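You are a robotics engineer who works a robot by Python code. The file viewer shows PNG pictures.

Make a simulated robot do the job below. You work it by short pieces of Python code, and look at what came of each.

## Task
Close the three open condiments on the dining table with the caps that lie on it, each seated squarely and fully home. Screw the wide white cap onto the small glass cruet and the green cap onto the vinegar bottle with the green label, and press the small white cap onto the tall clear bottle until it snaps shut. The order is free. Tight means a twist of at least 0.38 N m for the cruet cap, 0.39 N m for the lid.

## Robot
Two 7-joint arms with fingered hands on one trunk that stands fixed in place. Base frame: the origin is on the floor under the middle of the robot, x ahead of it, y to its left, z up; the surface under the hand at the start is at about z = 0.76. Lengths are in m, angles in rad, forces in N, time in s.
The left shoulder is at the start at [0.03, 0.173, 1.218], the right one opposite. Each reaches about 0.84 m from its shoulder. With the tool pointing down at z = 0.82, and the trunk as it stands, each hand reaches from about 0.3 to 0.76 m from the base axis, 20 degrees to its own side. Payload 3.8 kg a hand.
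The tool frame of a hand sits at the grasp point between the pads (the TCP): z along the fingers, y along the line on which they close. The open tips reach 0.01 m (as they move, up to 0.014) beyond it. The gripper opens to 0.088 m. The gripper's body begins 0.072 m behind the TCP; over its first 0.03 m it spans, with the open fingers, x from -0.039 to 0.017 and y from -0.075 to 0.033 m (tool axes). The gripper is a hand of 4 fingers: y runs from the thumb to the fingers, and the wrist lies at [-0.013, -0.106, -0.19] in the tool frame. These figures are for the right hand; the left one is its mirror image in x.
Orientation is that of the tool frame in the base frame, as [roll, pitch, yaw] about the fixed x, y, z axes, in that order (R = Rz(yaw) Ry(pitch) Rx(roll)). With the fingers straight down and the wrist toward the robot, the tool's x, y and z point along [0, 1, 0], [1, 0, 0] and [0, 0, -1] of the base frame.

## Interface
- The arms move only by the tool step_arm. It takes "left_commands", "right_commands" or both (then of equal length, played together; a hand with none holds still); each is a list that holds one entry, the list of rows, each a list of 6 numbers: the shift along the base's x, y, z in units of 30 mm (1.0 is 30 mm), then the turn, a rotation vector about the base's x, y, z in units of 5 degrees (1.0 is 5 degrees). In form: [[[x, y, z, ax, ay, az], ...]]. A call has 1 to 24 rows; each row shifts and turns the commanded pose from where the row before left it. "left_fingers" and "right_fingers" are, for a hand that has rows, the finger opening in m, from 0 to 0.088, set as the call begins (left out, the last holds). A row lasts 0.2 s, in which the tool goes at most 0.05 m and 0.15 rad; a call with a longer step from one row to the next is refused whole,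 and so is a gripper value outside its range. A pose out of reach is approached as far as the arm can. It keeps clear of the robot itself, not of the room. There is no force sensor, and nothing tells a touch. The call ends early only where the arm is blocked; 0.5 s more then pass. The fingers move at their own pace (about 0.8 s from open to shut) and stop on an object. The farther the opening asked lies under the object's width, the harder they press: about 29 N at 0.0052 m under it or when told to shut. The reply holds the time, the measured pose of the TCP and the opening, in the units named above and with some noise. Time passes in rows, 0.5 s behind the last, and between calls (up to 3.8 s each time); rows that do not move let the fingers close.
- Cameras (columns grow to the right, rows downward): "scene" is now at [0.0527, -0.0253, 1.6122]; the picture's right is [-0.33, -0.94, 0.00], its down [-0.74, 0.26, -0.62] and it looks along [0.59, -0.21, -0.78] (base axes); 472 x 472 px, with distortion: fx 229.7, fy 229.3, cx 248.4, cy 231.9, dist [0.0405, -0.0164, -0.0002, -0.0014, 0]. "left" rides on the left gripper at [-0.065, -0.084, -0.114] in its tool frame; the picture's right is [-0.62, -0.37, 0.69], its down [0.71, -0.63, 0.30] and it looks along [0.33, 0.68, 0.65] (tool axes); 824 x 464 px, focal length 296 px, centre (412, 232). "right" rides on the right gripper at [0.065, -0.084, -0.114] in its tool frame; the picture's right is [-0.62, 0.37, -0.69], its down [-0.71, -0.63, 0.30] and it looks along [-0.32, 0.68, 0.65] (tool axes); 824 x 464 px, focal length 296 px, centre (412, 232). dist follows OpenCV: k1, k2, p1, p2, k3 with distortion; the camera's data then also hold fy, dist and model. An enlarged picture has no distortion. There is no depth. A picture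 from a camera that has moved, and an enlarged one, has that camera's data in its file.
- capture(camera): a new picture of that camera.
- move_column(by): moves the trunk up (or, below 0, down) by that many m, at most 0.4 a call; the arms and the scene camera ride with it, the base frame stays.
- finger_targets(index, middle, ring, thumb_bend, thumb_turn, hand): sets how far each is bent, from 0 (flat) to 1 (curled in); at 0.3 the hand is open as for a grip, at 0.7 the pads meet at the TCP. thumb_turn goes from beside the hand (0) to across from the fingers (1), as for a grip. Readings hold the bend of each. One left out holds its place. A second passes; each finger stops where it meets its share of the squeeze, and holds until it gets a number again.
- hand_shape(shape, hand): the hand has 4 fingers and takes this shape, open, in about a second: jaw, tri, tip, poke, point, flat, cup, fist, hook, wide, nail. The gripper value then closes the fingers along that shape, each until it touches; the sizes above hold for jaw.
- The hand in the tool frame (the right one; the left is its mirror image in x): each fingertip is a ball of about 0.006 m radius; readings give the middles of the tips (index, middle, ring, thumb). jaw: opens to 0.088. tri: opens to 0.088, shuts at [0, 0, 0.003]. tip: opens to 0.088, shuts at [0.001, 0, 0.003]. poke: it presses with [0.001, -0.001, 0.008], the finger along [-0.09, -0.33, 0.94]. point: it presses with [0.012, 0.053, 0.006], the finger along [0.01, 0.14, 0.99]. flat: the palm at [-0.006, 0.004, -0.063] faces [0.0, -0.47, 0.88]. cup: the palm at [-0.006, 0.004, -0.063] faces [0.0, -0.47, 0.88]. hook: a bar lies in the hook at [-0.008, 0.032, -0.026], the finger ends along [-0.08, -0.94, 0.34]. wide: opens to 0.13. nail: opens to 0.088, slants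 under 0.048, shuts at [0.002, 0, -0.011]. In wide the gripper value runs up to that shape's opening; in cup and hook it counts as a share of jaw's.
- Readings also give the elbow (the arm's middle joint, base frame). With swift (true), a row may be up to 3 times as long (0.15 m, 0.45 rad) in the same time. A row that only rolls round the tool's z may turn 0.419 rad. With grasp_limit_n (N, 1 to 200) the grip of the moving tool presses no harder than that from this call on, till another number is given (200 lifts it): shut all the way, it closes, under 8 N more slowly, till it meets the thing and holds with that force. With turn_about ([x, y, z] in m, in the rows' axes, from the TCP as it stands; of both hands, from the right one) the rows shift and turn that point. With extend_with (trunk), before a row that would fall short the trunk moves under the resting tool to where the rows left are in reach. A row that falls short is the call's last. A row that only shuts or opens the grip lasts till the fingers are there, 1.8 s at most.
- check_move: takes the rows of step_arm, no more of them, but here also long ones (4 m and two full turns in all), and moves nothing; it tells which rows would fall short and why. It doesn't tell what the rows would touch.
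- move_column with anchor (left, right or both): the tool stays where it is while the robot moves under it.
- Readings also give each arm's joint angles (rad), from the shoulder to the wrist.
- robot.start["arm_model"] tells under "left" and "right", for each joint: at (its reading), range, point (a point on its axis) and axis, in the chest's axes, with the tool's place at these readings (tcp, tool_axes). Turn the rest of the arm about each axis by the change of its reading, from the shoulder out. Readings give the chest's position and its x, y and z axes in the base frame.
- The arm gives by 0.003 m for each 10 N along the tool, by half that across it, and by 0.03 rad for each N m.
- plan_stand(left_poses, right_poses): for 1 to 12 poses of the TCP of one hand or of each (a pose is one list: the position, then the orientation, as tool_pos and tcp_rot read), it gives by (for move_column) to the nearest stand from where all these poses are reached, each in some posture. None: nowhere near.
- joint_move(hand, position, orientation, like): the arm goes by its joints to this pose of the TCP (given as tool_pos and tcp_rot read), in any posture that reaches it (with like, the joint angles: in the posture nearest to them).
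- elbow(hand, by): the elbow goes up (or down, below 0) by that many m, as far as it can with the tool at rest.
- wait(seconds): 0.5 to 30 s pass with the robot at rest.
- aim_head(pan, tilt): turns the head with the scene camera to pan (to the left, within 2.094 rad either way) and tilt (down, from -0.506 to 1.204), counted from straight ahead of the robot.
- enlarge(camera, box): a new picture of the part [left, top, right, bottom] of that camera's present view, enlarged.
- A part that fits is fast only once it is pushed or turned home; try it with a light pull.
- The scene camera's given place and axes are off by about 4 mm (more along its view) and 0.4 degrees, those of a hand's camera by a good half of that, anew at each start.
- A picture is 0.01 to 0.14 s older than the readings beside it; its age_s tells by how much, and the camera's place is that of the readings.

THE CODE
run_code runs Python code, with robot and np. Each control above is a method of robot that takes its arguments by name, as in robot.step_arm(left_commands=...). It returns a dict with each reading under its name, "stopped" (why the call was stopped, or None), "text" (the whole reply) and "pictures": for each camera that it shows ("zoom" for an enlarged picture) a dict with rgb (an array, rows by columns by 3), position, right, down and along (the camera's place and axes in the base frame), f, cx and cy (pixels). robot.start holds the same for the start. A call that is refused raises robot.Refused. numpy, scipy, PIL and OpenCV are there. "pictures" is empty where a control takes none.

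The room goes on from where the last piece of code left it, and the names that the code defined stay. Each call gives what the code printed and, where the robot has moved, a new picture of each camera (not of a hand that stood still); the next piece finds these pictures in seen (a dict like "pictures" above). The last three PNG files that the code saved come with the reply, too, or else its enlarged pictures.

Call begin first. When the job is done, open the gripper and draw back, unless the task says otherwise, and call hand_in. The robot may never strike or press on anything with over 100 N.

Request:
begin()

```text
The code runs in /workdir/runs/start0.
clock: 0.0
left_tool_pos: [0.5309, 0.1472, 1.1834]
left_tcp_rot: [3.141, 0.0, 1.571]
left_finger_gap: 0.0878
left_shape: jaw
left_bend: [0.3, 0.3, 0.3, 0.3, 0.97]
left_fingertips: [[-0.0053, 0.0494, 0.002], [0.0086, 0.0507, 0.0023], [0.0224, 0.0501, -0.0003], [0.0003, -0.05, 0.002]]
left_joint angles: [-0.356, 0.347, -0.232, 1.878, -0.803, 0.421, 0.705]
left_elbow: [0.1639, 0.2345, 1.5069]
right_tool_pos: [0.4919, -0.3065, 1.1621]
right_tcp_rot: [3.141, -0.001, 1.571]
right_finger_gap: 0.0877
right_shape: jaw
right_bend: [0.3, 0.3, 0.3, 0.3, 0.97]
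right_fingertips: [[0.0046, 0.0488, 0.002], [-0.0089, 0.0499, 0.0027], [-0.0229, 0.05, 0.001], [0.0, -0.0502, 0.0009]]
right_joint angles: [0.127, 0.204, -0.138, 1.951, -0.312, 0.288, -0.103]
right_elbow: [0.1315, -0.2954, 1.5014]
trunk travel left (down, up): [-0.225, 0.365]
chest position: [-0.0005, -0.0002, 1.2172]
chest axes: [[1.0, 0.0, -0.0003], [0.0, 1.0, 0.0], [0.0003, 0.0, 1.0]]
head pan, tilt: [-0.337, 0.897]
at 0 s; pictures: scene, right, left
```

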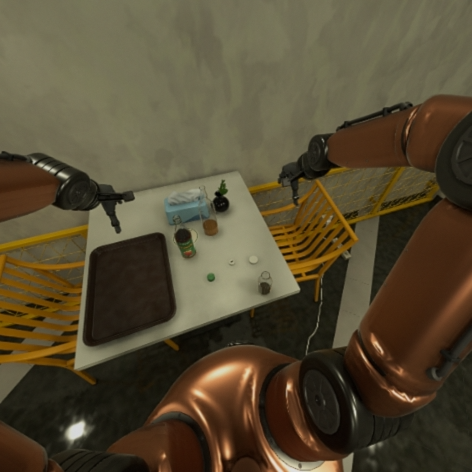

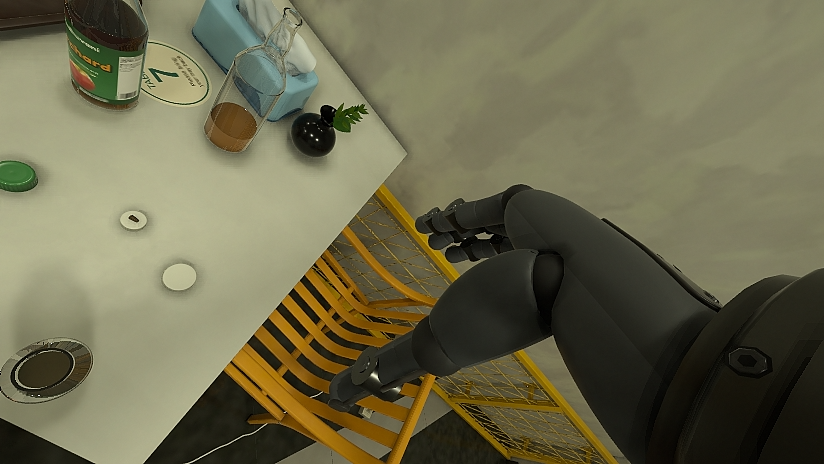

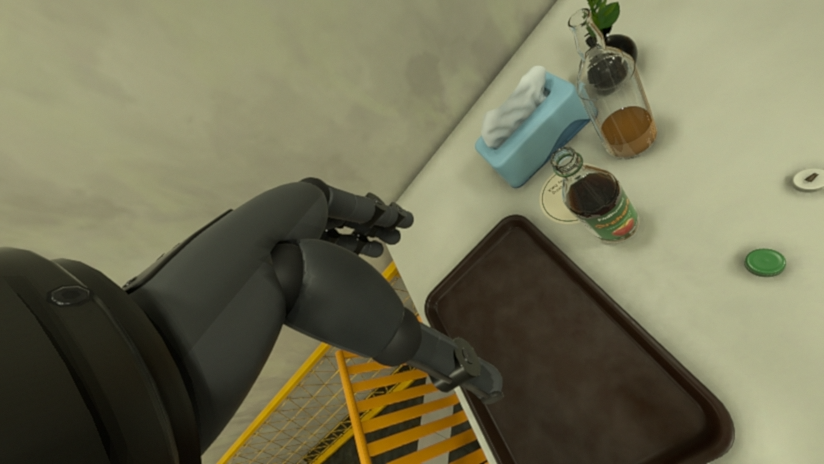

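```python
s=robot.start
print({k:v for k,v in s.items() if k not in ('pictures','text')})
for k,p in s['pictures'].items():
    print(k,{a:(b if a!='rgb' else b.shape) for a,b in p.items()})
r=robot.enlarge(camera='scene',box=[155,170,295,310])
print(r['text'])
print({a:(b if a!='rgb' else b.shape) for a,b in r['pictures']['zoom'].items()})
```

```text
{'stopped': None, 'clock': 0.0, 'left_tool_pos': [0.5309, 0.1472, 1.1834], 'left_tcp_rot': [3.141, 0.0, 1.571], 'left_finger_gap': 0.0878, 'left_shape': 'jaw', 'left_bend': [0.3, 0.3, 0.3, 0.3, 0.97], 'left_fingertips': [[-0.0053, 0.0494, 0.002], [0.0086, 0.0507, 0.0023], [0.0224, 0.0501, -0.0003], [0.0003, -0.05, 0.002]], 'left_joint angles': [-0.356, 0.347, -0.232, 1.878, -0.803, 0.421, 0.705], 'left_elbow': [0.1639, 0.2345, 1.5069], 'right_tool_pos': [0.4919, -0.3065, 1.1621], 'right_tcp_rot': [3.141, -0.001, 1.571], 'right_finger_gap': 0.0877, 'right_shape': 'jaw', 'right_bend': [0.3, 0.3, 0.3, 0.3, 0.97], 'right_fingertips': [[0.0046, 0.0488, 0.002], [-0.0089, 0.0499, 0.0027], [-0.0229, 0.05, 0.001], [0.0, -0.0502, 0.0009]], 'right_joint angles': [0.127, 0.204, -0.138, 1.951, -0.312, 0.288, -0.103], 'right_elbow': [0.1315, -0.2954, 1.5014], 'trunk travel left (down, up)': [-0.225, 0.365], 'chest position': [-0.0005, -0.0002, 1.2172], 'chest axes': [[1.0, 0.0, -0.0003], [0.0, 1.0, 0.0], [0.0003, 0.0, 1.0]], 'head pan, tilt': [-0.337, 0.897], 'arm_model': {'left': {'at': [-0.35587, 0.34662, -0.23283, 1.87728, -0.80355, 0.42045, 0.70441], 'range': [[-2.25147, 2.25147], [-1.46608, 2.05949], [-2.56563, 2.56563], [0.03491, 2.56563], [-2.86234, 2.86234], [-2.00713, 2.00713], [-3.00197, 3.00197]], 'point': [[0.0297, 0.1193, -0.1483], [0.0297, 0.1735, 0.0003], [0.0605, 0.1939, 0.0896], [0.1656, 0.2342, 0.2885], [0.2624, 0.214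, 0.2652], [0.424, 0.1606, 0.1557], [0.4662, 0.1606, 0.0999]], 'axis': [[-0.0002, 0.3429, 0.9394], [0.3485, 0.8805, -0.3214], [-0.3182, -0.2114, -0.9242], [0.1358, 0.9546, -0.2651], [-0.7985, 0.2638, 0.5411], [0.5164, 0.7622, 0.3905], [-0.6026, -0.0005, 0.798]], 'slides': [False, False, False, False, False, False, False], 'tcp': [0.5301, 0.1481, -0.034], 'tool_axes': [[-0.0005, 1.0, 0.0003], [1.0, 0.0005, 0.001], [0.001, 0.0003, -1.0]]}, 'right': {'at': [0.12811, 0.20368, -0.13718, 1.95058, -0.31259, 0.28833, -0.1028], 'range': [[-2.25147, 2.25147], [-1.46608, 2.05949], [-2.56563, 2.56563], [0.03491, 2.56563], [-2.86234, 2.86234], [-2.00713, 2.00713], [-3.00197, 3.00197]], 'point': [[0.0297, -0.1192, -0.1483], [0.0297, -0.1734, 0.0003], [0.0491, -0.2082, 0.0884], [0.1278, -0.2957, 0.2842], [0.2234, -0.3126, 0.2539], [0.3859, -0.3185, 0.1335], [0.428, -0.3185, 0.0776]], 'axis': [[0.0002, 0.3429, -0.9394], [0.1277, 0.9317, 0.3401], [0.2004, -0.3601, 0.9112], [0.2594, 0.9163, 0.3051], [0.8031, -0.0292, -0.5952], [0.0818, 0.9947, 0.0616], [0.602, 0.0, -0.7985]], 'slides': [False, False, False, False, False, False, False], 'tcp': [0.4918, -0.306, -0.0563], 'tool_axes': [[-0.0001, 1.0, -0.0001], [1.0, 0.0001, 0.0003], [0.0003, -0.0001, -1.0]]}}}
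scene {'position': array([ 0.0527, -0.0253,  1.6122]), 'right': array([-0.33 , -0.944,  0.   ]), 'down': array([-0.7375,  0.2578, -0.6241]), 'along': array([ 0.5892, -0.206 , -0.7813]), 'f': 229.7, 'cx': 248.4, 'cy': 231.9, 'fy': 229.3, 'dist': array([ 0.0405, -0.0164, -0.0002, -0.0014,  0.    ]), 'model': 'radial', 'age_s': 0.116, 'rgb': (472, 472, 3)}
right {'position': array([ 0.4081, -0.2407,  1.2753]), 'right': array([ 0.3677, -0.6194,  0.6936]), 'down': array([-0.6307, -0.7142, -0.3036]), 'along': array([ 0.6835, -0.3258, -0.6532]), 'f': 296.1, 'cx': 412.0, 'cy': 232.0, 'age_s': 0.105, 'rgb': (464, 824, 3)}
left {'position': array([0.4467, 0.0836, 1.2969]), 'right': array([-0.368 , -0.6195, -0.6934]), 'down': array([-0.6303,  0.7145, -0.3037]), 'along': array([ 0.6835,  0.3254, -0.6534]), 'f': 296.1, 'cx': 412.0, 'cy': 232.0, 'age_s': 0.116, 'rgb': (464, 824, 3)}
3.38 times; it has an f, cx and cy of its own
{'position': array([ 0.0527, -0.0253,  1.6122]), 'right': array([-0.33 , -0.944,  0.   ]), 'down': array([-0.7375,  0.2578, -0.6241]), 'along': array([ 0.5892, -0.206 , -0.7813]), 'f': 776.5, 'cx': 313.9, 'cy': 208.6, 'age_s': 0.116, 'rgb': (472, 472, 3)}
at 0 s; pictures: 002_zoom.png
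```

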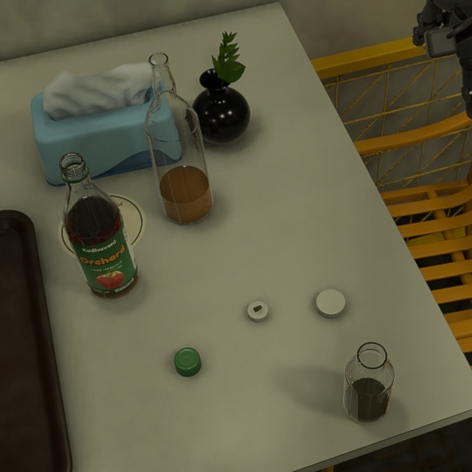

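```python
import cv2
from PIL import Image, ImageDraw
from scipy.spatial.transform import Rotation as Rot
np.set_printoptions(precision=4,suppress=True)
def ray(p,u,v):
    if 'dist' in p:
        K=np.array([[p['f'],0,p['cx']],[0,p['fy'],p['cy']],[0,0,1]])
        x,y=cv2.undistortPoints(np.array([[[u,v]]],float),K,np.array(p['dist'])).ravel()
    else:
        x=(u-p['cx'])/p['f'];y=(v-p['cy'])/p['f']
    d=x*np.array(p['right'])+y*np.array(p['down'])+np.array(p['along'])
    return np.array(p['position']),d/np.linalg.norm(d)
def onz(p,u,v,z):
    o,d=ray(p,u,v);return o+d*(z-o[2])/d[2]
def tri(*obs):
    A=np.zeros((3,3));b=np.zeros(3);rs=[ray(*o) for o in obs]
    for o,d in rs:
        M=np.eye(3)-np.outer(d,d);A+=M;b+=M@o
    X=np.linalg.solve(A,b)
    return X,[round(float(np.linalg.norm(np.cross(X-o,d))),4) for o,d in rs]
def proj(p,X):
    X=np.atleast_2d(np.array(X,float))-p['position']
    x=X@p['right']/(X@p['along']);y=X@p['down']/(X@p['along'])
    if 'dist' in p:
        k1,k2,p1,p2,k3=p['dist'];r2=x*x+y*y;f=1+k1*r2+k2*r2*r2+k3*r2**3
        x,y=x*f+2*p1*x*y+p2*(r2+2*x*x),y*f+p1*(r2+2*y*y)+2*p2*x*y
        return np.stack([p['cx']+p['f']*x,p['cy']+p['fy']*y],-1)
    return np.stack([p['cx']+p['f']*x,p['cy']+p['f']*y],-1)
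def zoom(cam,box,name=None):
    r=robot.enlarge(camera=cam,box=[int(b) for b in box]);p=r['pictures']['zoom']
    if name: Image.fromarray(p['rgb']).save(name+'.png')
    return p
P0=s['pictures']
zs0=r['pictures']['zoom']
zr1=zoom('right',[0,130,300,420],'zr1')
zl1=zoom('left',[500,0,824,290],'zl1')
zr2=zoom('right',[50,0,350,170],'zr2')
```

```text
at 0 s; pictures: zr1.png, zl1.png, zr2.png
```

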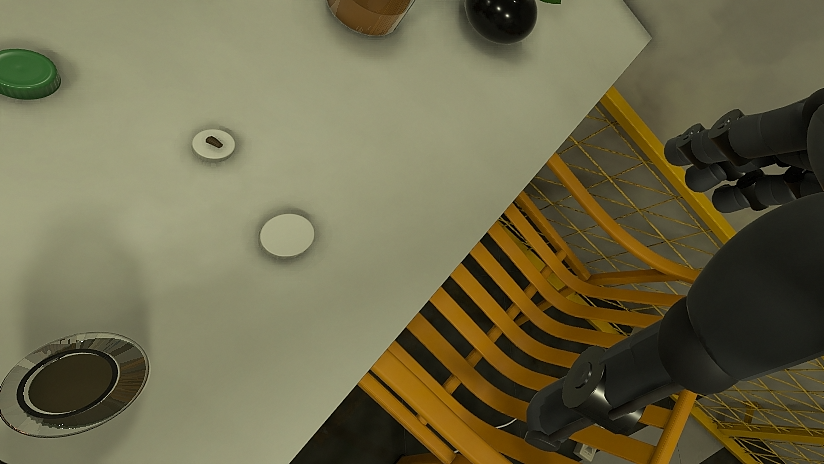

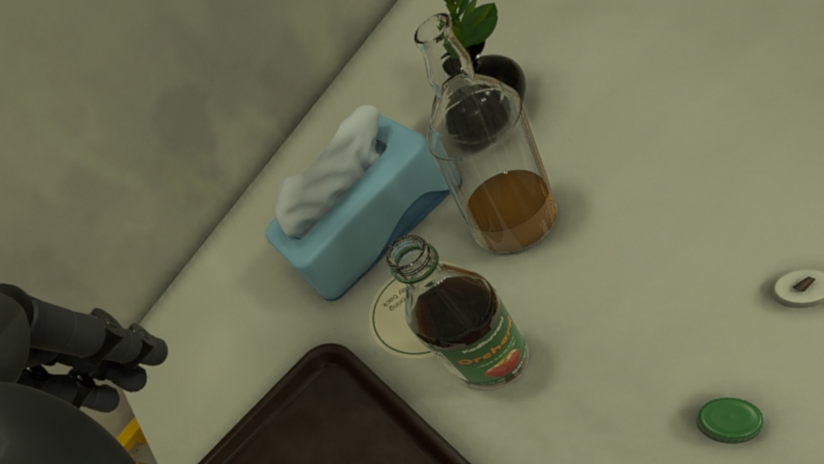

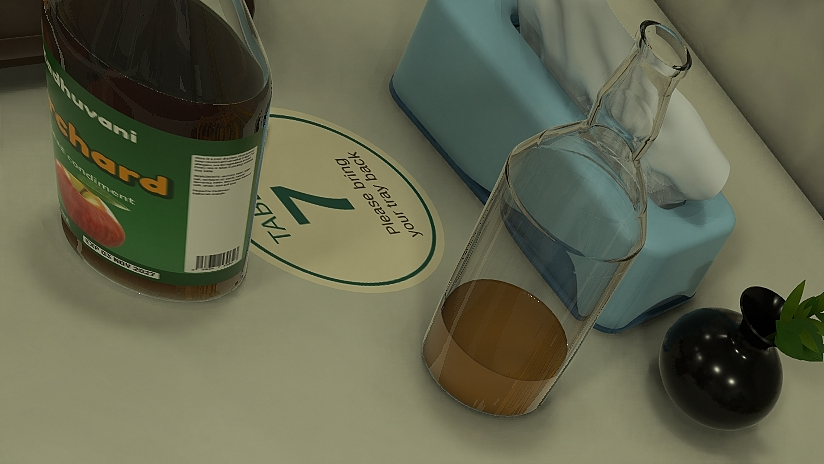

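```python
print('green cap',tri((zs0,187.5,359),(zr1,22,69),(zl1,730,416)))
print('small cap',tri((zs0,258,309),(zr1,214,143),(zl1,803,286)))
print('wide cap',tri((zs0,331,301.5),(zr1,287,235)))
print('cruet mouth',tri((zs0,372,355),(zr1,68,384)))
print('vin mouth',tri((zs0,71.5,161),(zl1,409,253)))
print('tall mouth',tri((zs0,159,59),(zl1,432,28),(zr2,665,45)))
print('table corner',tri((zs0,277,2),(zr1,651,39)))
for c,box in [('right',[110,195,160,245]),('right',[150,250,210,305]),('right',[0,145,55,205])]:
    zoom(c,box)
```

```text
green cap (array([ 0.5092, -0.0311,  0.7872]), [0.0037, 0.0018, 0.0021])
small cap (array([ 0.5482, -0.129 ,  0.7836]), [0.0036, 0.0027, 0.001])
wide cap (array([ 0.5285, -0.2174,  0.7832]), [0.0032, 0.0032])
cruet mouth (array([ 0.3936, -0.2115,  0.8884]), [0.0031, 0.0031])
vin mouth (array([0.6386, 0.0328, 1.0216]), [0.0002, 0.0002])
tall mouth (array([ 0.7469, -0.0878,  1.0336]), [0.0043, 0.0027, 0.0019])
table corner (array([ 1.2536, -0.3694,  0.6887]), [0.001, 0.001])
at 0 s; pictures: 006_zoom.png, 007_zoom.png, 008_zoom.png
```

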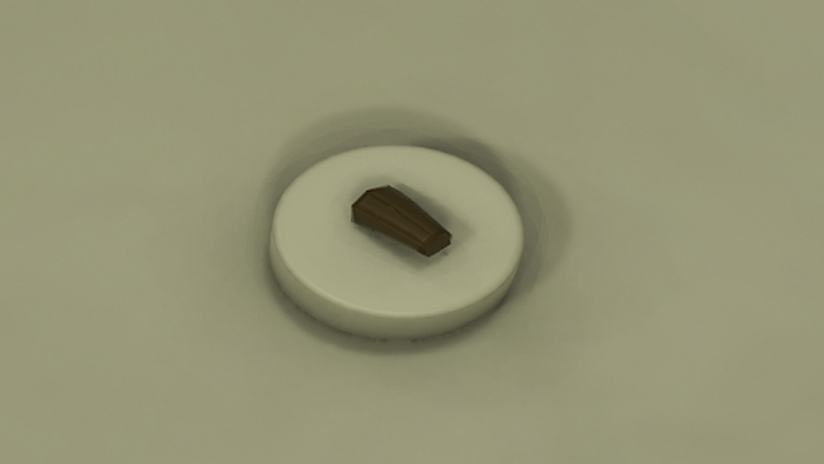

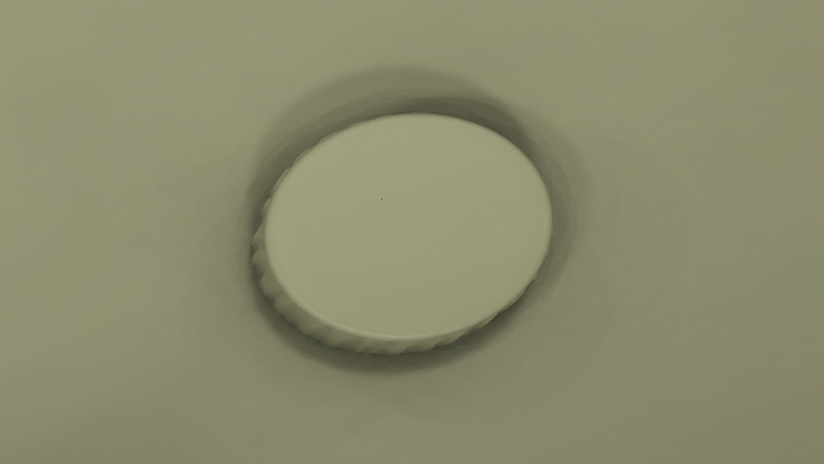

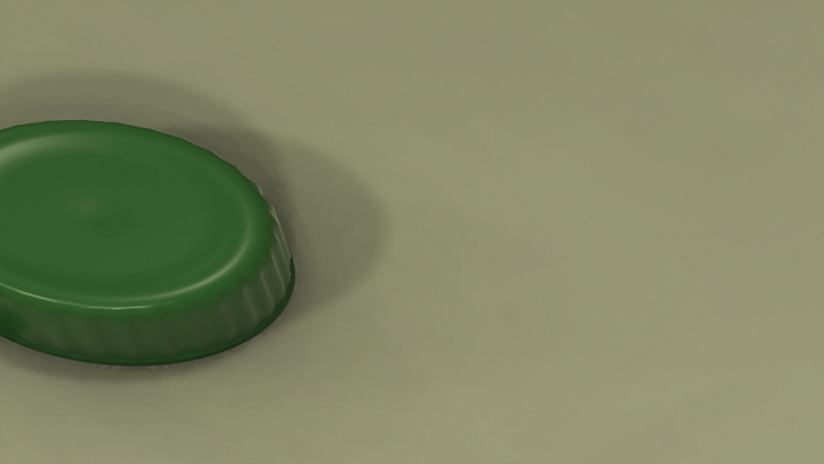

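```python
def RM(rpy): return Rot.from_euler('xyz',rpy).as_matrix()
def RPY(R): return Rot.from_matrix(R).as_euler('xyz').tolist()
def Rz(a): return Rot.from_euler('z',a,degrees=True).as_matrix()
def Rv(ax,a): return Rot.from_rotvec(np.array(ax,float)/np.linalg.norm(ax)*np.radians(a)).as_matrix()
RD=np.array([[0,1,0],[1,0,0],[0,0,-1]],float).T
def down(yaw): return Rz(yaw)@RD
last=s
CMD={h:[np.array(s[h+'_tool_pos']),RM(s[h+'_tcp_rot'])] for h in ('left','right')}
def meas(h,r=None):
    r=r or last
    return np.array(r[h+'_tool_pos']),RM(r[h+'_tcp_rot'])
def upd(r):
    global last
    last=r
    if r.get('stopped'): print('STOPPED:',r['stopped'])
    return r
def sync(h): CMD[h]=list(meas(h))
def rows_to(p0,R0,p1,R1,v=0.03,w=0.12,n=None):
    dp=np.array(p1)-p0; rv=Rot.from_matrix(R1@R0.T).as_rotvec()
    if n is None: n=int(max(1,np.ceil(np.linalg.norm(dp)/v-1e-6),np.ceil(np.linalg.norm(rv)/w-1e-6)))
    return [list(map(float,np.r_[dp/n/0.03,np.degrees(rv)/n/5]))]*n
def rep(h):
    p,R=meas(h); e=Rot.from_matrix(R@CMD[h][1].T).as_rotvec()
    print(h,'pos',p,'err mm',np.round((p-CMD[h][0])*1e3,1),'rot err mrad',np.round(e*1e3,1),'gap',last[h+'_finger_gap'],'q',last[h+'_joint angles'])
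def go(h,p=None,R=None,f=None,v=0.03,w=0.12,n=None,quiet=False,**kw):
    p0,R0=CMD[h]
    p=p0 if p is None else np.array(p,float); R=R0 if R is None else R
    rows=rows_to(p0,R0,p,R,v,w,n)
    for i in range(0,len(rows),24):
        a={h+'_commands':[rows[i:i+24]]}
        if f is not None: a[h+'_fingers']=float(f)
        r=upd(robot.step_arm(**a,**kw))
        if r.get('stopped'):
            print(r['text']); sync(h); return r
    CMD[h]=[p.copy(),R.copy()]
    if not quiet: rep(h)
    return r
def chk(h,poses):
    p0,R0=CMD[h];rows=[]
    for p,R in poses:
        rows+=rows_to(p0,R0,np.array(p),R,n=1);p0,R0=np.array(p),R
    r=robot.check_move(**{h+'_commands':[rows]});print(r['text']);return r
AM=s['arm_model']
def fk(h,q,chest=None,pts=False):
    m=AM[h];T=np.eye(4);P=[]
    for i in range(7):
        pt=np.array(m['point'][i]);ax=np.array(m['axis'][i]);ax=ax/np.linalg.norm(ax)
        P.append(T[:3,:3]@pt+T[:3,3])
        R=Rot.from_rotvec(ax*(q[i]-m['at'][i])).as_matrix();A=np.eye(4);A[:3,:3]=R;A[:3,3]=pt-R@pt;T=T@A
    c=np.array(last['chest position']) if chest is None else np.array(chest)
    p=T[:3,:3]@np.array(m['tcp'])+T[:3,3]+c;R=T[:3,:3]@np.array(m['tool_axes']).T
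    if pts: return p,R,np.array(P)+c
    return p,R
from scipy.optimize import least_squares
def ik(h,p,R,q0=None,chest=None):
    rg=np.array(AM[h]['range']);q0=np.array(last[h+'_joint angles'] if q0 is None else q0)
    def f(q):
        a,B=fk(h,q,chest);return np.r_[(a-p)*10,Rot.from_matrix(B@R.T).as_rotvec()*2,(q-q0)*0.02]
    o=least_squares(f,np.clip(q0,rg[:,0]+.06,rg[:,1]-.06),bounds=(rg[:,0]+.05,rg[:,1]-.05))
    return o.x,np.linalg.norm(o.fun[:6])
for yaw in range(-120,181,30):
    print(yaw,[ (np.round(a,2),round(b,3)) for a,b in [ik('right',np.array([0.394,-0.21,0.88]),down(yaw))]])
r=robot.check_move(right_commands=[rows_to(*CMD['right'],np.array([0.394,-0.21,0.95]),down(0),n=1)]);print(r)
```

```text
-120 [(array([-0.74,  1.44, -0.94,  1.82,  0.26,  0.72,  2.1 ]), np.float64(0.001))]
-90 [(array([-0.06,  1.04, -0.02,  2.03,  1.66, -0.99, -0.08]), np.float64(0.001))]
-60 [(array([-0.31,  1.05, -0.33,  2.22,  1.14, -0.72,  0.05]), np.float64(0.001))]
-30 [(array([-0.16,  0.99, -0.32,  2.35,  0.49, -0.85,  0.03]), np.float64(0.001))]
0 [(array([ 0.12,  0.9 , -0.25,  2.36, -0.06, -0.82, -0.26]), np.float64(0.001))]
30 [(array([ 0.38,  0.84, -0.11,  2.25, -0.63, -0.54, -0.42]), np.float64(0.0))]
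60 [(array([ 0.98,  0.95,  0.56,  2.06, -0.79,  0.12, -0.97]), np.float64(0.001))]
90 [(array([ 0.92,  1.02,  0.61,  1.85, -0.48,  0.57, -1.67]), np.float64(0.001))]
120 [(array([ 0.72,  1.06,  0.5 ,  1.67, -0.43,  0.91, -2.07]), np.float64(0.001))]
150 [(array([ 0.53,  1.11,  0.39,  1.55, -0.52,  1.15, -2.4 ]), np.float64(0.001))]
180 [(array([ 0.36,  1.13,  0.3 ,  1.55, -0.67,  1.26, -2.7 ]), np.float64(0.001))]
{'stopped': None, 'text': 'every row is in reach\nright fingertips at the last pose, as now bent (base frame): [[0.443, -0.205, 0.947], [0.444, -0.219, 0.946], [0.444, -0.233, 0.949], [0.344, -0.21, 0.948]]', 'every row is in reach': '', 'right fingertips at the last pose, as now bent (base frame)': [[0.443, -0.205, 0.947], [0.444, -0.219, 0.946], [0.444, -0.233, 0.949], [0.344, -0.21, 0.948]], 'pictures': {}}
at 0 s; pictures: scene
```

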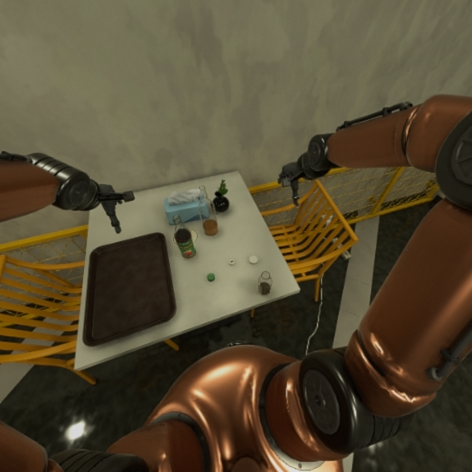

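```python
VIEWS=[]
def snap(cam):
    r=robot.capture(camera=cam);return r['pictures'][cam]
go('right',[0.50,-0.22,0.96],down(0))
v=snap('right');VIEWS.append(('right',v,meas('right')))
print(last['chest position'])
```

```text
right pos [ 0.4977 -0.2175  0.9596] err mm [-2.3  2.5 -0.4] rot err mrad [ 1.  -0.6  0.2] gap 0.0877 q [-0.204, 0.777, -0.496, 2.089, -0.248, -0.367, 0.105]
[-0.0008, -0.0002, 1.2172]
at 2 s; pictures: scene, right
```

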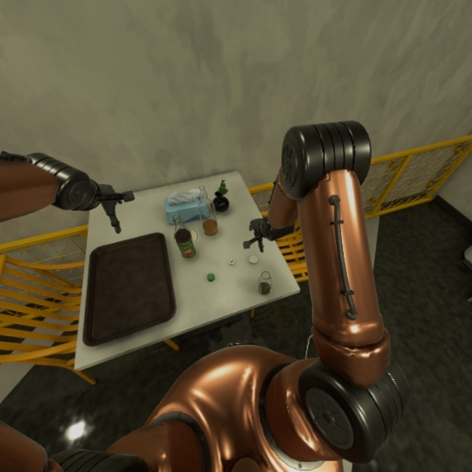

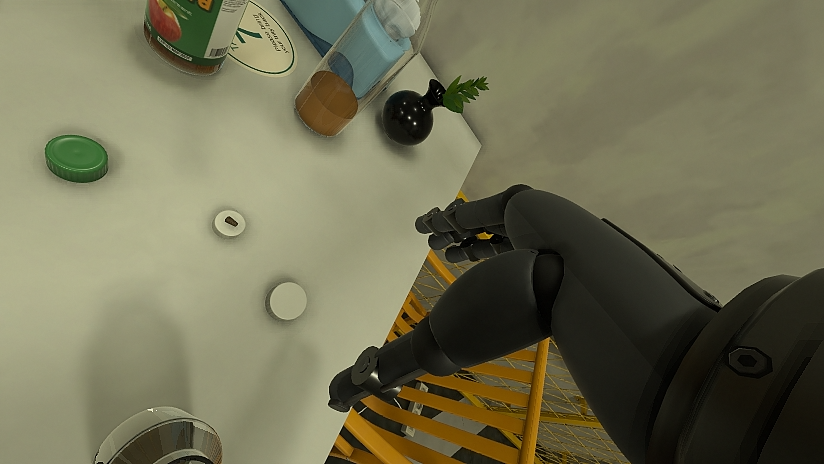

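```python
upd(robot.wait(seconds=0.6));rep('right')
def view(h,name=None):
    upd(robot.wait(seconds=0.6));rep(h)
    v=snap(h);VIEWS.append((h,v,meas(h)))
    if name: Image.fromarray(v['rgb']).save(name+'.png')
    return v
VIEWS=[]
view('right')
go('right',[0.50,-0.17,0.95],down(50));view('right','v1')
go('right',[0.48,-0.16,0.96],down(-50));view('right','v2')
```

```text
right pos [ 0.499  -0.2173  0.9594] err mm [-1.   2.7 -0.6] rot err mrad [ 1.  -0.6  0.2] gap 0.0877 q [-0.201, 0.778, -0.494, 2.087, -0.251, -0.367, 0.105]
right pos [ 0.499  -0.2174  0.9594] err mm [-1.   2.6 -0.6] rot err mrad [ 1.  -0.6  0.2] gap 0.0877 q [-0.201, 0.778, -0.494, 2.087, -0.251, -0.367, 0.105]
right pos [ 0.4992 -0.1706  0.9492] err mm [-0.8 -0.6 -0.8] rot err mrad [-1.4 -4.1  0.5] gap 0.0877 q [0.822, 0.97, 0.757, 1.864, -1.18, 0.316, -0.265]
right pos [ 0.4993 -0.1704  0.9492] err mm [-0.7 -0.4 -0.8] rot err mrad [-0.6 -4.7 -0.5] gap 0.0877 q [0.82, 0.97, 0.757, 1.866, -1.18, 0.314, -0.264]
right pos [ 0.4813 -0.1605  0.9596] err mm [ 1.3 -0.5 -0.4] rot err mrad [2.9 3.7 0.9] gap 0.0877 q [-0.988, 1.332, -1.075, 2.019, 0.817, 0.126, 0.518]
right pos [ 0.481  -0.1609  0.9593] err mm [ 1.  -0.9 -0.7] rot err mrad [-1.4  4.1  1.9] gap 0.0877 q [-0.986, 1.332, -1.075, 2.021, 0.815, 0.124, 0.518]
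at 10 s; pictures: scene, right, v1.png, v2.png
```

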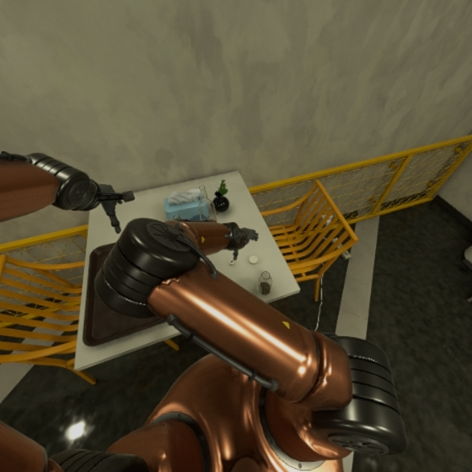

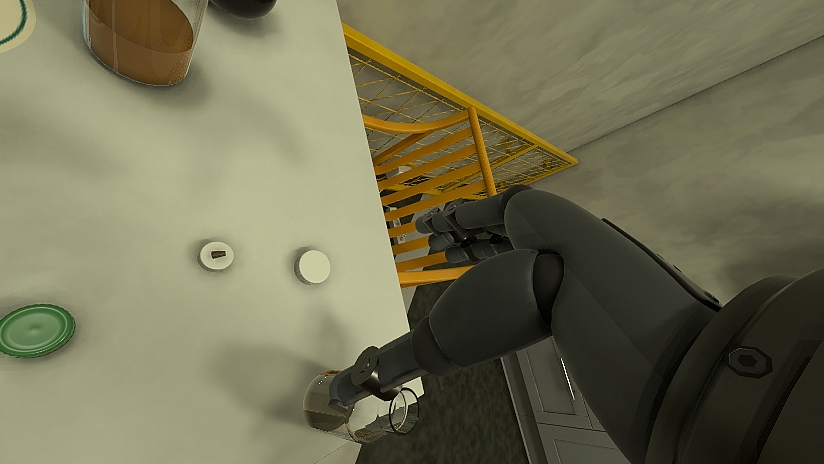

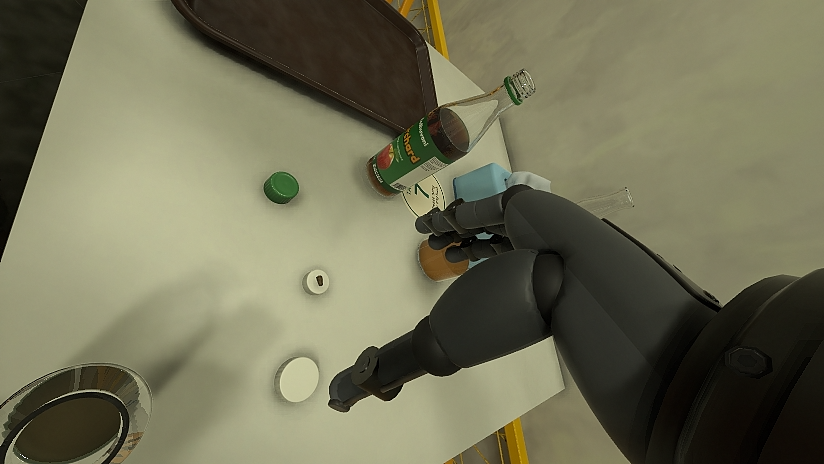

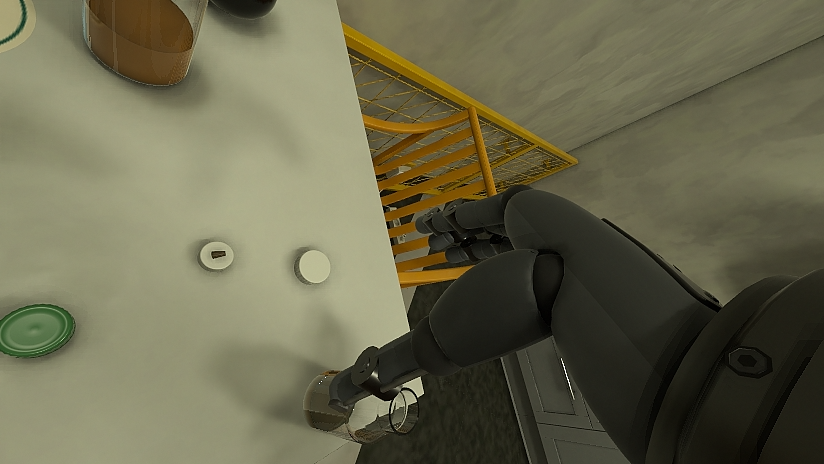

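```python
V0,V1,V2=[v[1] for v in VIEWS]
print('green',tri((V0,76,153),(V1,283,185.5),(V2,34,329),(zr1,22,69)))
print('small',tri((V0,229.5,222),(V1,317,281),(V2,217,255),(zr1,214,143)))
print('wide',tri((V0,288.5,301),(V1,299,379.5),(V2,315,267),(zr1,287,235)))
print('cruet',tri((V2,404,410),(zr1,68,384),(V1,65,432)))
print('vin',tri((V1,529,81),(zl1,409,253),(zs0,71.5,161)))
print('tall',tri((V1,630,197),(zl1,432,28),(zr2,665,45)))
def rect(p,c,half=0.03,N=300,e1=(0,-1,0),e2=(-1,0,0)):
    t=(np.arange(N)+.5)/N*2*half-half
    U,Vv=np.meshgrid(t,t)
    X=np.array(c)+U[...,None]*np.array(e1)+Vv[...,None]*np.array(e2)
    uv=proj(p,X.reshape(-1,3)).reshape(N,N,2).astype(np.float32)
    return cv2.remap(p['rgb'],uv[...,0],uv[...,1],cv2.INTER_CUBIC)
def grid(ims,nc,name):
    rows=[np.hstack(ims[i:i+nc]+[np.zeros_like(ims[0])]*(nc-len(ims[i:i+nc]))) for i in range(0,len(ims),nc)]
    Image.fromarray(np.vstack(rows)).save(name+'.png')
G=tri((V0,76,153),(V1,283,185.5),(V2,34,329),(zr1,22,69))[0]
S=tri((V0,229.5,222),(V1,317,281),(V2,217,255),(zr1,214,143))[0]
W=tri((V0,288.5,301),(V1,299,379.5),(V2,315,267),(zr1,287,235))[0]
grid([rect(v,c) for c in (G,S,W) for v in (V0,V1,V2,zr1)],4,'rect')
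```

```text
green (array([ 0.5106, -0.0273,  0.7708]), [0.0007, 0.001, 0.0007, 0.0017])
small (array([ 0.55  , -0.1298,  0.7686]), [0.0005, 0.0013, 0.0006, 0.0018])
wide (array([ 0.5281, -0.2213,  0.7725]), [0.0008, 0.0017, 0.0004, 0.002])
cruet (array([ 0.3911, -0.2136,  0.8792]), [0.0009, 0.0005, 0.0013])
vin (array([0.6596, 0.0307, 0.9967]), [0.002, 0.0042, 0.005])
tall (array([ 0.7474, -0.0909,  1.0317]), [0.0016, 0.0005, 0.0017])
at 10 s; pictures: rect.png
```

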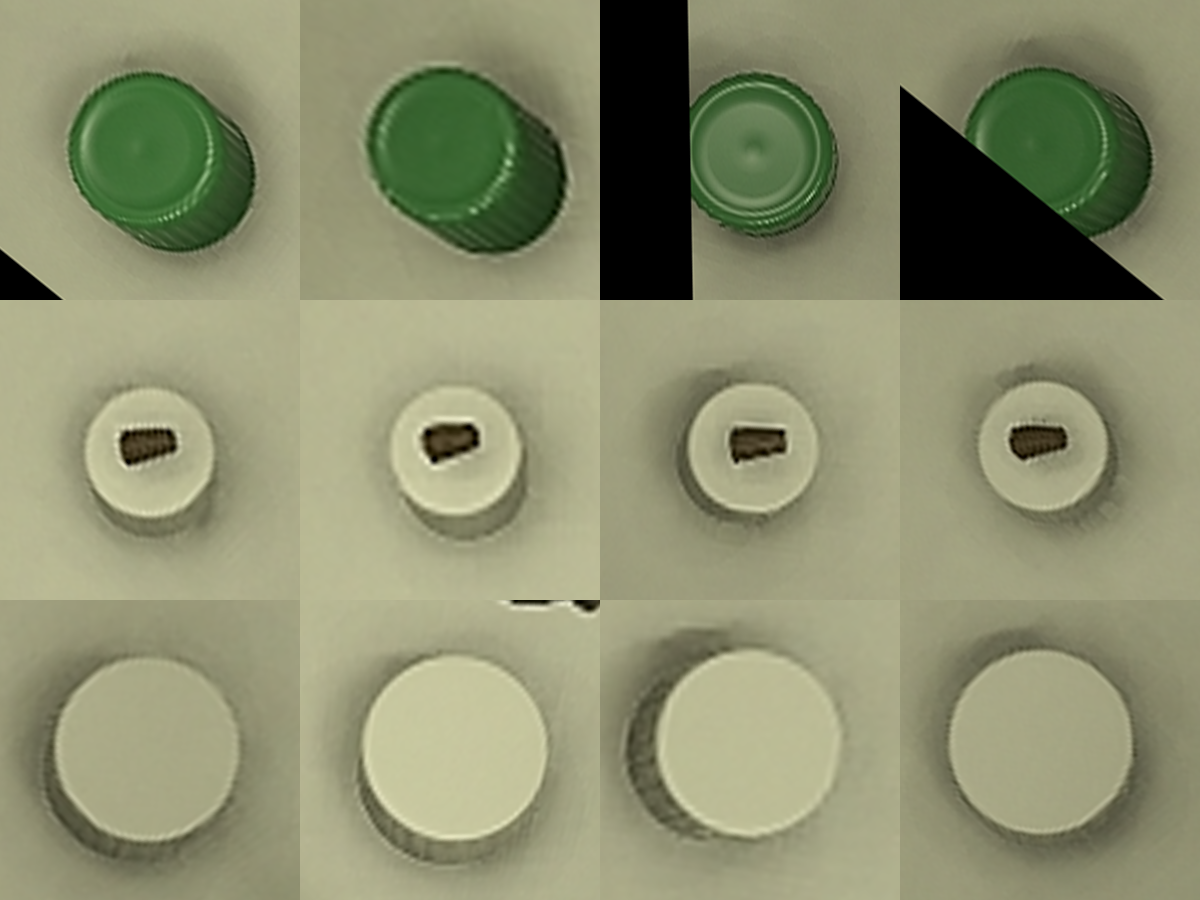

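```python
from scipy.ndimage import map_coordinates,gaussian_filter
def zoomat(cam,p,X,k=6,name=None):
    u,v=proj(p,X)[0];H,Wd=p['rgb'].shape[:2];w=Wd/k;h=H/k
    l=np.clip(u-w/2,0,Wd-w);t=np.clip(v-h/2,0,H-h)
    return zoom(cam,[round(l),round(t),round(l+w),round(t+h)],name)
def fitcircle(p,c,r,sign=-1,dr=0.004,it=3,ch=None):
    g=p['rgb'].astype(float).mean(2) if ch is None else ch(p['rgb'].astype(float))
    g=gaussian_filter(g,1.0);c=np.array(c,float);th=np.linspace(0,2*np.pi,120,endpoint=False)
    for k in range(it):
        rr=np.linspace(r-dr,r+dr,81)
        X=c+np.stack([np.outer(np.cos(th),rr),np.outer(np.sin(th),rr),np.zeros((120,81))],-1)
        uv=proj(p,X.reshape(-1,3))
        I=map_coordinates(g,[uv[:,1]-.5,uv[:,0]-.5],order=1,cval=np.nan).reshape(120,81)
        D=sign*np.gradient(I,axis=1);ok=~np.isnan(D).any(1);j=np.argmax(np.nan_to_num(D),1)
        pts=np.stack([c[0]+np.cos(th)*rr[j],c[1]+np.sin(th)*rr[j]],1)[ok]
        o=least_squares(lambda a:(np.linalg.norm(pts-a[:2],axis=1)-a[2])*1e3,[c[0],c[1],r],loss='cauchy',f_scale=0.15,x_scale=1e-3)
        c[:2]=o.x[:2];r=o.x[2];dr=max(dr/2,0.001)
    return c,r,float(np.median(abs(o.fun))),int(ok.sum())
OBS={'left':[],'right':[]}
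def calview(h,targets):
    upd(robot.wait(seconds=0.6))
    v=snap(h);VIEWS.append((h,v,meas(h)))
    for nm,c,r in targets:
        u=proj(v,c)[0]
        if not(15<u[0]<810 and 15<u[1]<450): print(nm,'out');continue
        z=zoomat(h,v,c,k=5);cc,rr,e,n=fitcircle(z,c,r)
        print(nm,cc,round(rr*2e3,2),round(e,3),n,np.round(u))
        OBS[h].append(dict(nm=nm,z=z,c=cc,r=rr,e=e,tool=meas(h)))
TG=[('S',S,0.013),('W',W,0.0185)]
calview('right',TG)
for p,R in [([0.53,-0.22,0.88],down(-20)),([0.56,-0.20,0.87],down(20)),([0.50,-0.17,0.95],down(50)),([0.58,-0.15,0.93],down(85)),([0.52,-0.28,1.0],down(10))]:
    go('right',p,R,quiet=True);calview('right',TG)
grid([cv2.resize(o['z']['rgb'],(412,232)) for o in OBS['right']],3,'cal')
```

```text
S [ 0.55   -0.1309  0.7686] 26.16 0.047 120 [216. 255.]
W [ 0.5289 -0.2216  0.7725] 37.04 0.063 120 [315. 267.]
S [ 0.5499 -0.1304  0.7686] 26.33 0.058 120 [177. 240.]
W [ 0.5286 -0.2218  0.7725] 37.28 0.045 120 [301. 317.]
S [ 0.5495 -0.1296  0.7686] 26.31 0.037 120 [246. 232.]
W [ 0.5279 -0.221   0.7725] 37.24 0.069 120 [285. 367.]
S [ 0.5507 -0.1308  0.7686] 26.0 0.043 120 [317. 281.]
W [ 0.5293 -0.222   0.7725] 36.96 0.062 120 [298. 379.]
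S [ 0.5524 -0.1289  0.7686] 26.29 0.033 120 [258. 283.]
W [ 0.5312 -0.2207  0.7725] 37.67 0.095 120 [136. 378.]
S [ 0.55   -0.1295  0.7686] 26.0 0.043 120 [175. 191.]
W [ 0.5287 -0.2209  0.7725] 36.95 0.064 120 [218. 276.]
at 23 s; pictures: scene, right, cal.png
```

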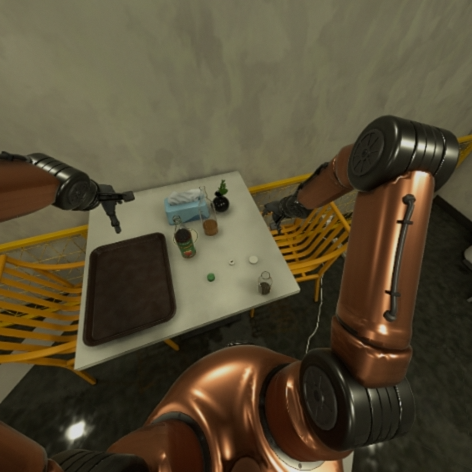

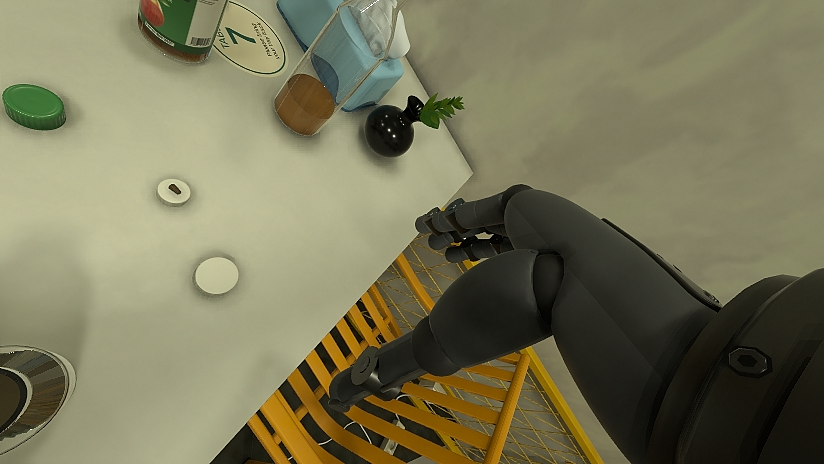

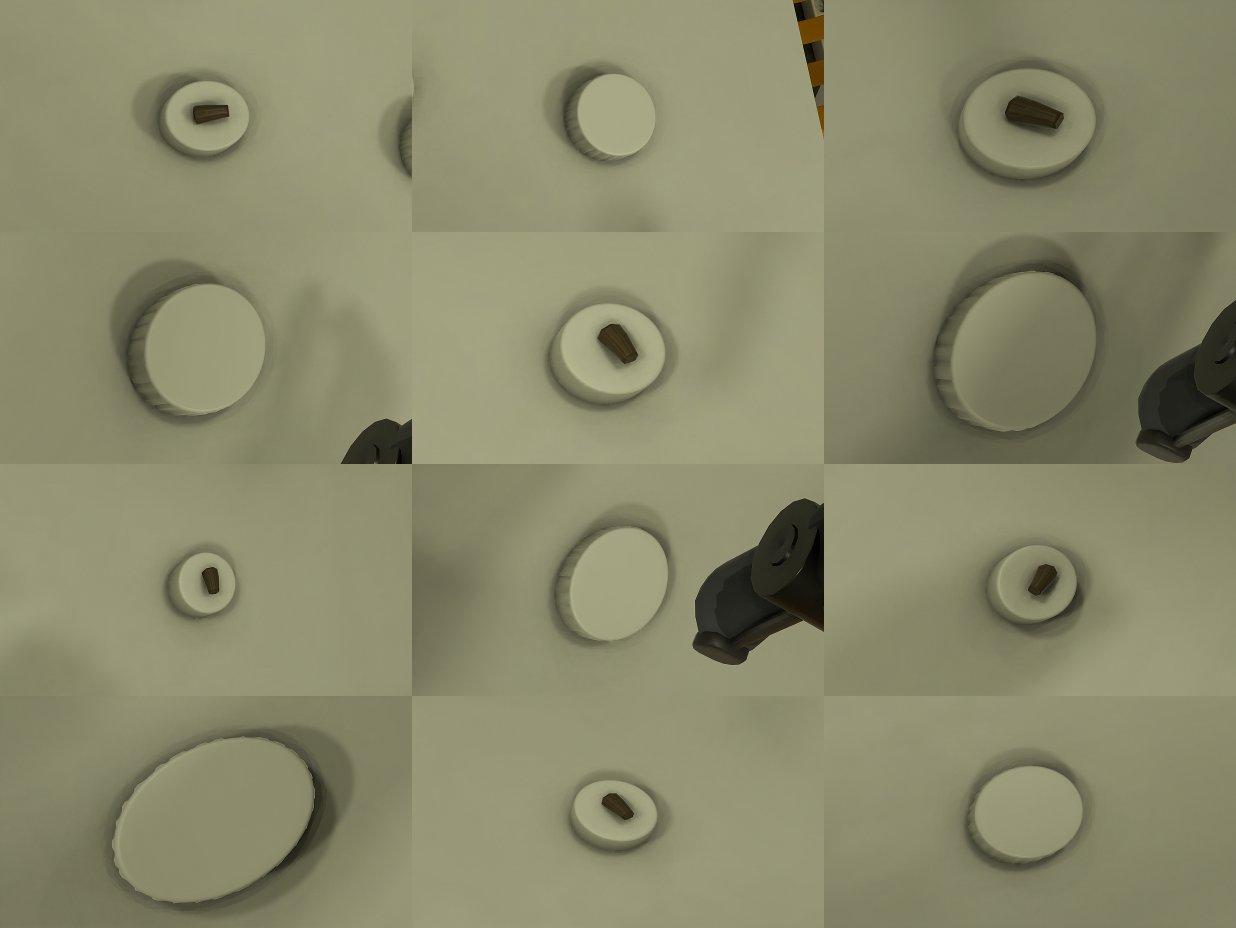

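```python
for p,R in [([0.56,-0.24,0.93],Rv([0,1,0],25)@down(10)),([0.48,-0.26,0.96],Rv([1,0,0],25)@down(10)),([0.53,-0.16,0.95],Rv([1,0,0],-20)@down(20))]:
    go('right',p,R,quiet=True);calview('right',TG)
CAL={'left':np.zeros(6),'right':np.zeros(6),'scene':np.zeros(6)}
def cor(p,h,a=None):
    a=CAL[h] if a is None else a
    B=np.array([p['right'],p['down'],p['along']]).T
    U,_,Vt=np.linalg.svd(B);B=U@Vt
    q=dict(p);q['position']=np.array(p['position'])+B@a[:3];B2=B@Rot.from_rotvec(a[3:]).as_matrix()
    q['right'],q['down'],q['along']=B2.T;return q
def ba(hs):
    ob=[(h,o) for h in hs for o in OBS[h] if o['e']<0.2]
    nms=sorted({o['nm'] for h,o in ob});x0=np.concatenate([np.zeros(6*len(hs))]+[[o['c'] for h,o in ob if o['nm']==n][0] for n in nms])
    def f(x):
        res=[]
        for h,o in ob:
            a=x[6*hs.index(h):][:6];X=x[6*len(hs)+3*nms.index(o['nm']):][:3]
            u=proj(o['z'],o['c'])[0];oo,d=ray(cor(o['z'],h,a),*u);res+=list(np.cross(X-oo,d)/0.0003)
        for i in range(len(hs)): res+=list(x[6*i:6*i+3]/0.0025)+list(x[6*i+3:6*i+6]/0.0045)
        return np.array(res)
    o=least_squares(f,x0,x_scale=1e-3,loss='soft_l1');sd=np.sqrt(np.diag(np.linalg.inv(o.jac.T@o.jac)))
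    print('res mm',np.round(np.linalg.norm(o.fun[:3*len(ob)].reshape(-1,3),axis=1)*0.3,2))
    for i,h in enumerate(hs): CAL[h]=o.x[6*i:6*i+6];print(h,CAL[h]*1e3,sd[6*i:6*i+6]*1e3)
    out={n:o.x[6*len(hs)+3*i:][:3] for i,n in enumerate(nms)};print(out,sd[6*len(hs):]*1e3);return out
PT=ba(['right'])
for h,v,(p,R) in VIEWS: print(R.T@(v['position']-p),R.T@v['along'])
```

```text
S [ 0.5503 -0.13    0.7686] 26.15 0.043 120 [256. 182.]
W [ 0.5293 -0.2216  0.7725] 37.2 0.081 120 [298. 275.]
S [ 0.5513 -0.1302  0.7686] 25.97 0.055 120 [282. 259.]
W [ 0.5295 -0.2221  0.7725] 37.02 0.054 120 [329. 321.]
S [ 0.551  -0.1307  0.7686] 26.11 0.054 120 [247. 223.]
W [ 0.5294 -0.2212  0.7725] 36.99 0.075 120 [261. 324.]
res mm [0.24 0.28 0.14 0.36 1.21 1.16 1.03 0.58 1.75 1.63 0.54 0.5  0.14 0.31
 0.27 0.39 0.18 0.23]
right [-0.9172 -0.6946  2.0606 -2.1504 -2.107   0.2427] [0.8303 0.7015 0.7799 2.2708 2.3122 2.5898]
{'S': array([ 0.5498, -0.1301,  0.7701]), 'W': array([ 0.5291, -0.2206,  0.7719])} [0.3073 0.2906 0.607  0.2896 0.3368 0.6202]
[ 0.065  -0.0844 -0.1127] [-0.3262  0.6824  0.6541]
[ 0.0652 -0.0842 -0.1134] [-0.3237  0.683   0.6549]
[ 0.0653 -0.0834 -0.1144] [-0.3236  0.6827  0.6551]
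[ 0.0653 -0.0834 -0.1143] [-0.3235  0.6827  0.6551]
[ 0.064  -0.0833 -0.1141] [-0.3251  0.6839  0.6532]
[ 0.066  -0.084  -0.1145] [-0.3213  0.6855  0.6533]
[ 0.0659 -0.083  -0.1138] [-0.3223  0.6841  0.6542]
[ 0.0647 -0.0827 -0.1155] [-0.3255  0.6815  0.6553]
[ 0.065  -0.0841 -0.1135] [-0.3236  0.6838  0.6541]
[ 0.0645 -0.0836 -0.115 ] [-0.3236  0.6838  0.6539]
[ 0.0641 -0.0837 -0.1148] [-0.3247  0.6853  0.6518]
[ 0.0649 -0.0841 -0.1133] [-0.3247  0.6844  0.6528]
at 30 s; pictures: scene, right, 063_zoom.png, 067_zoom.png, 068_zoom.png
```

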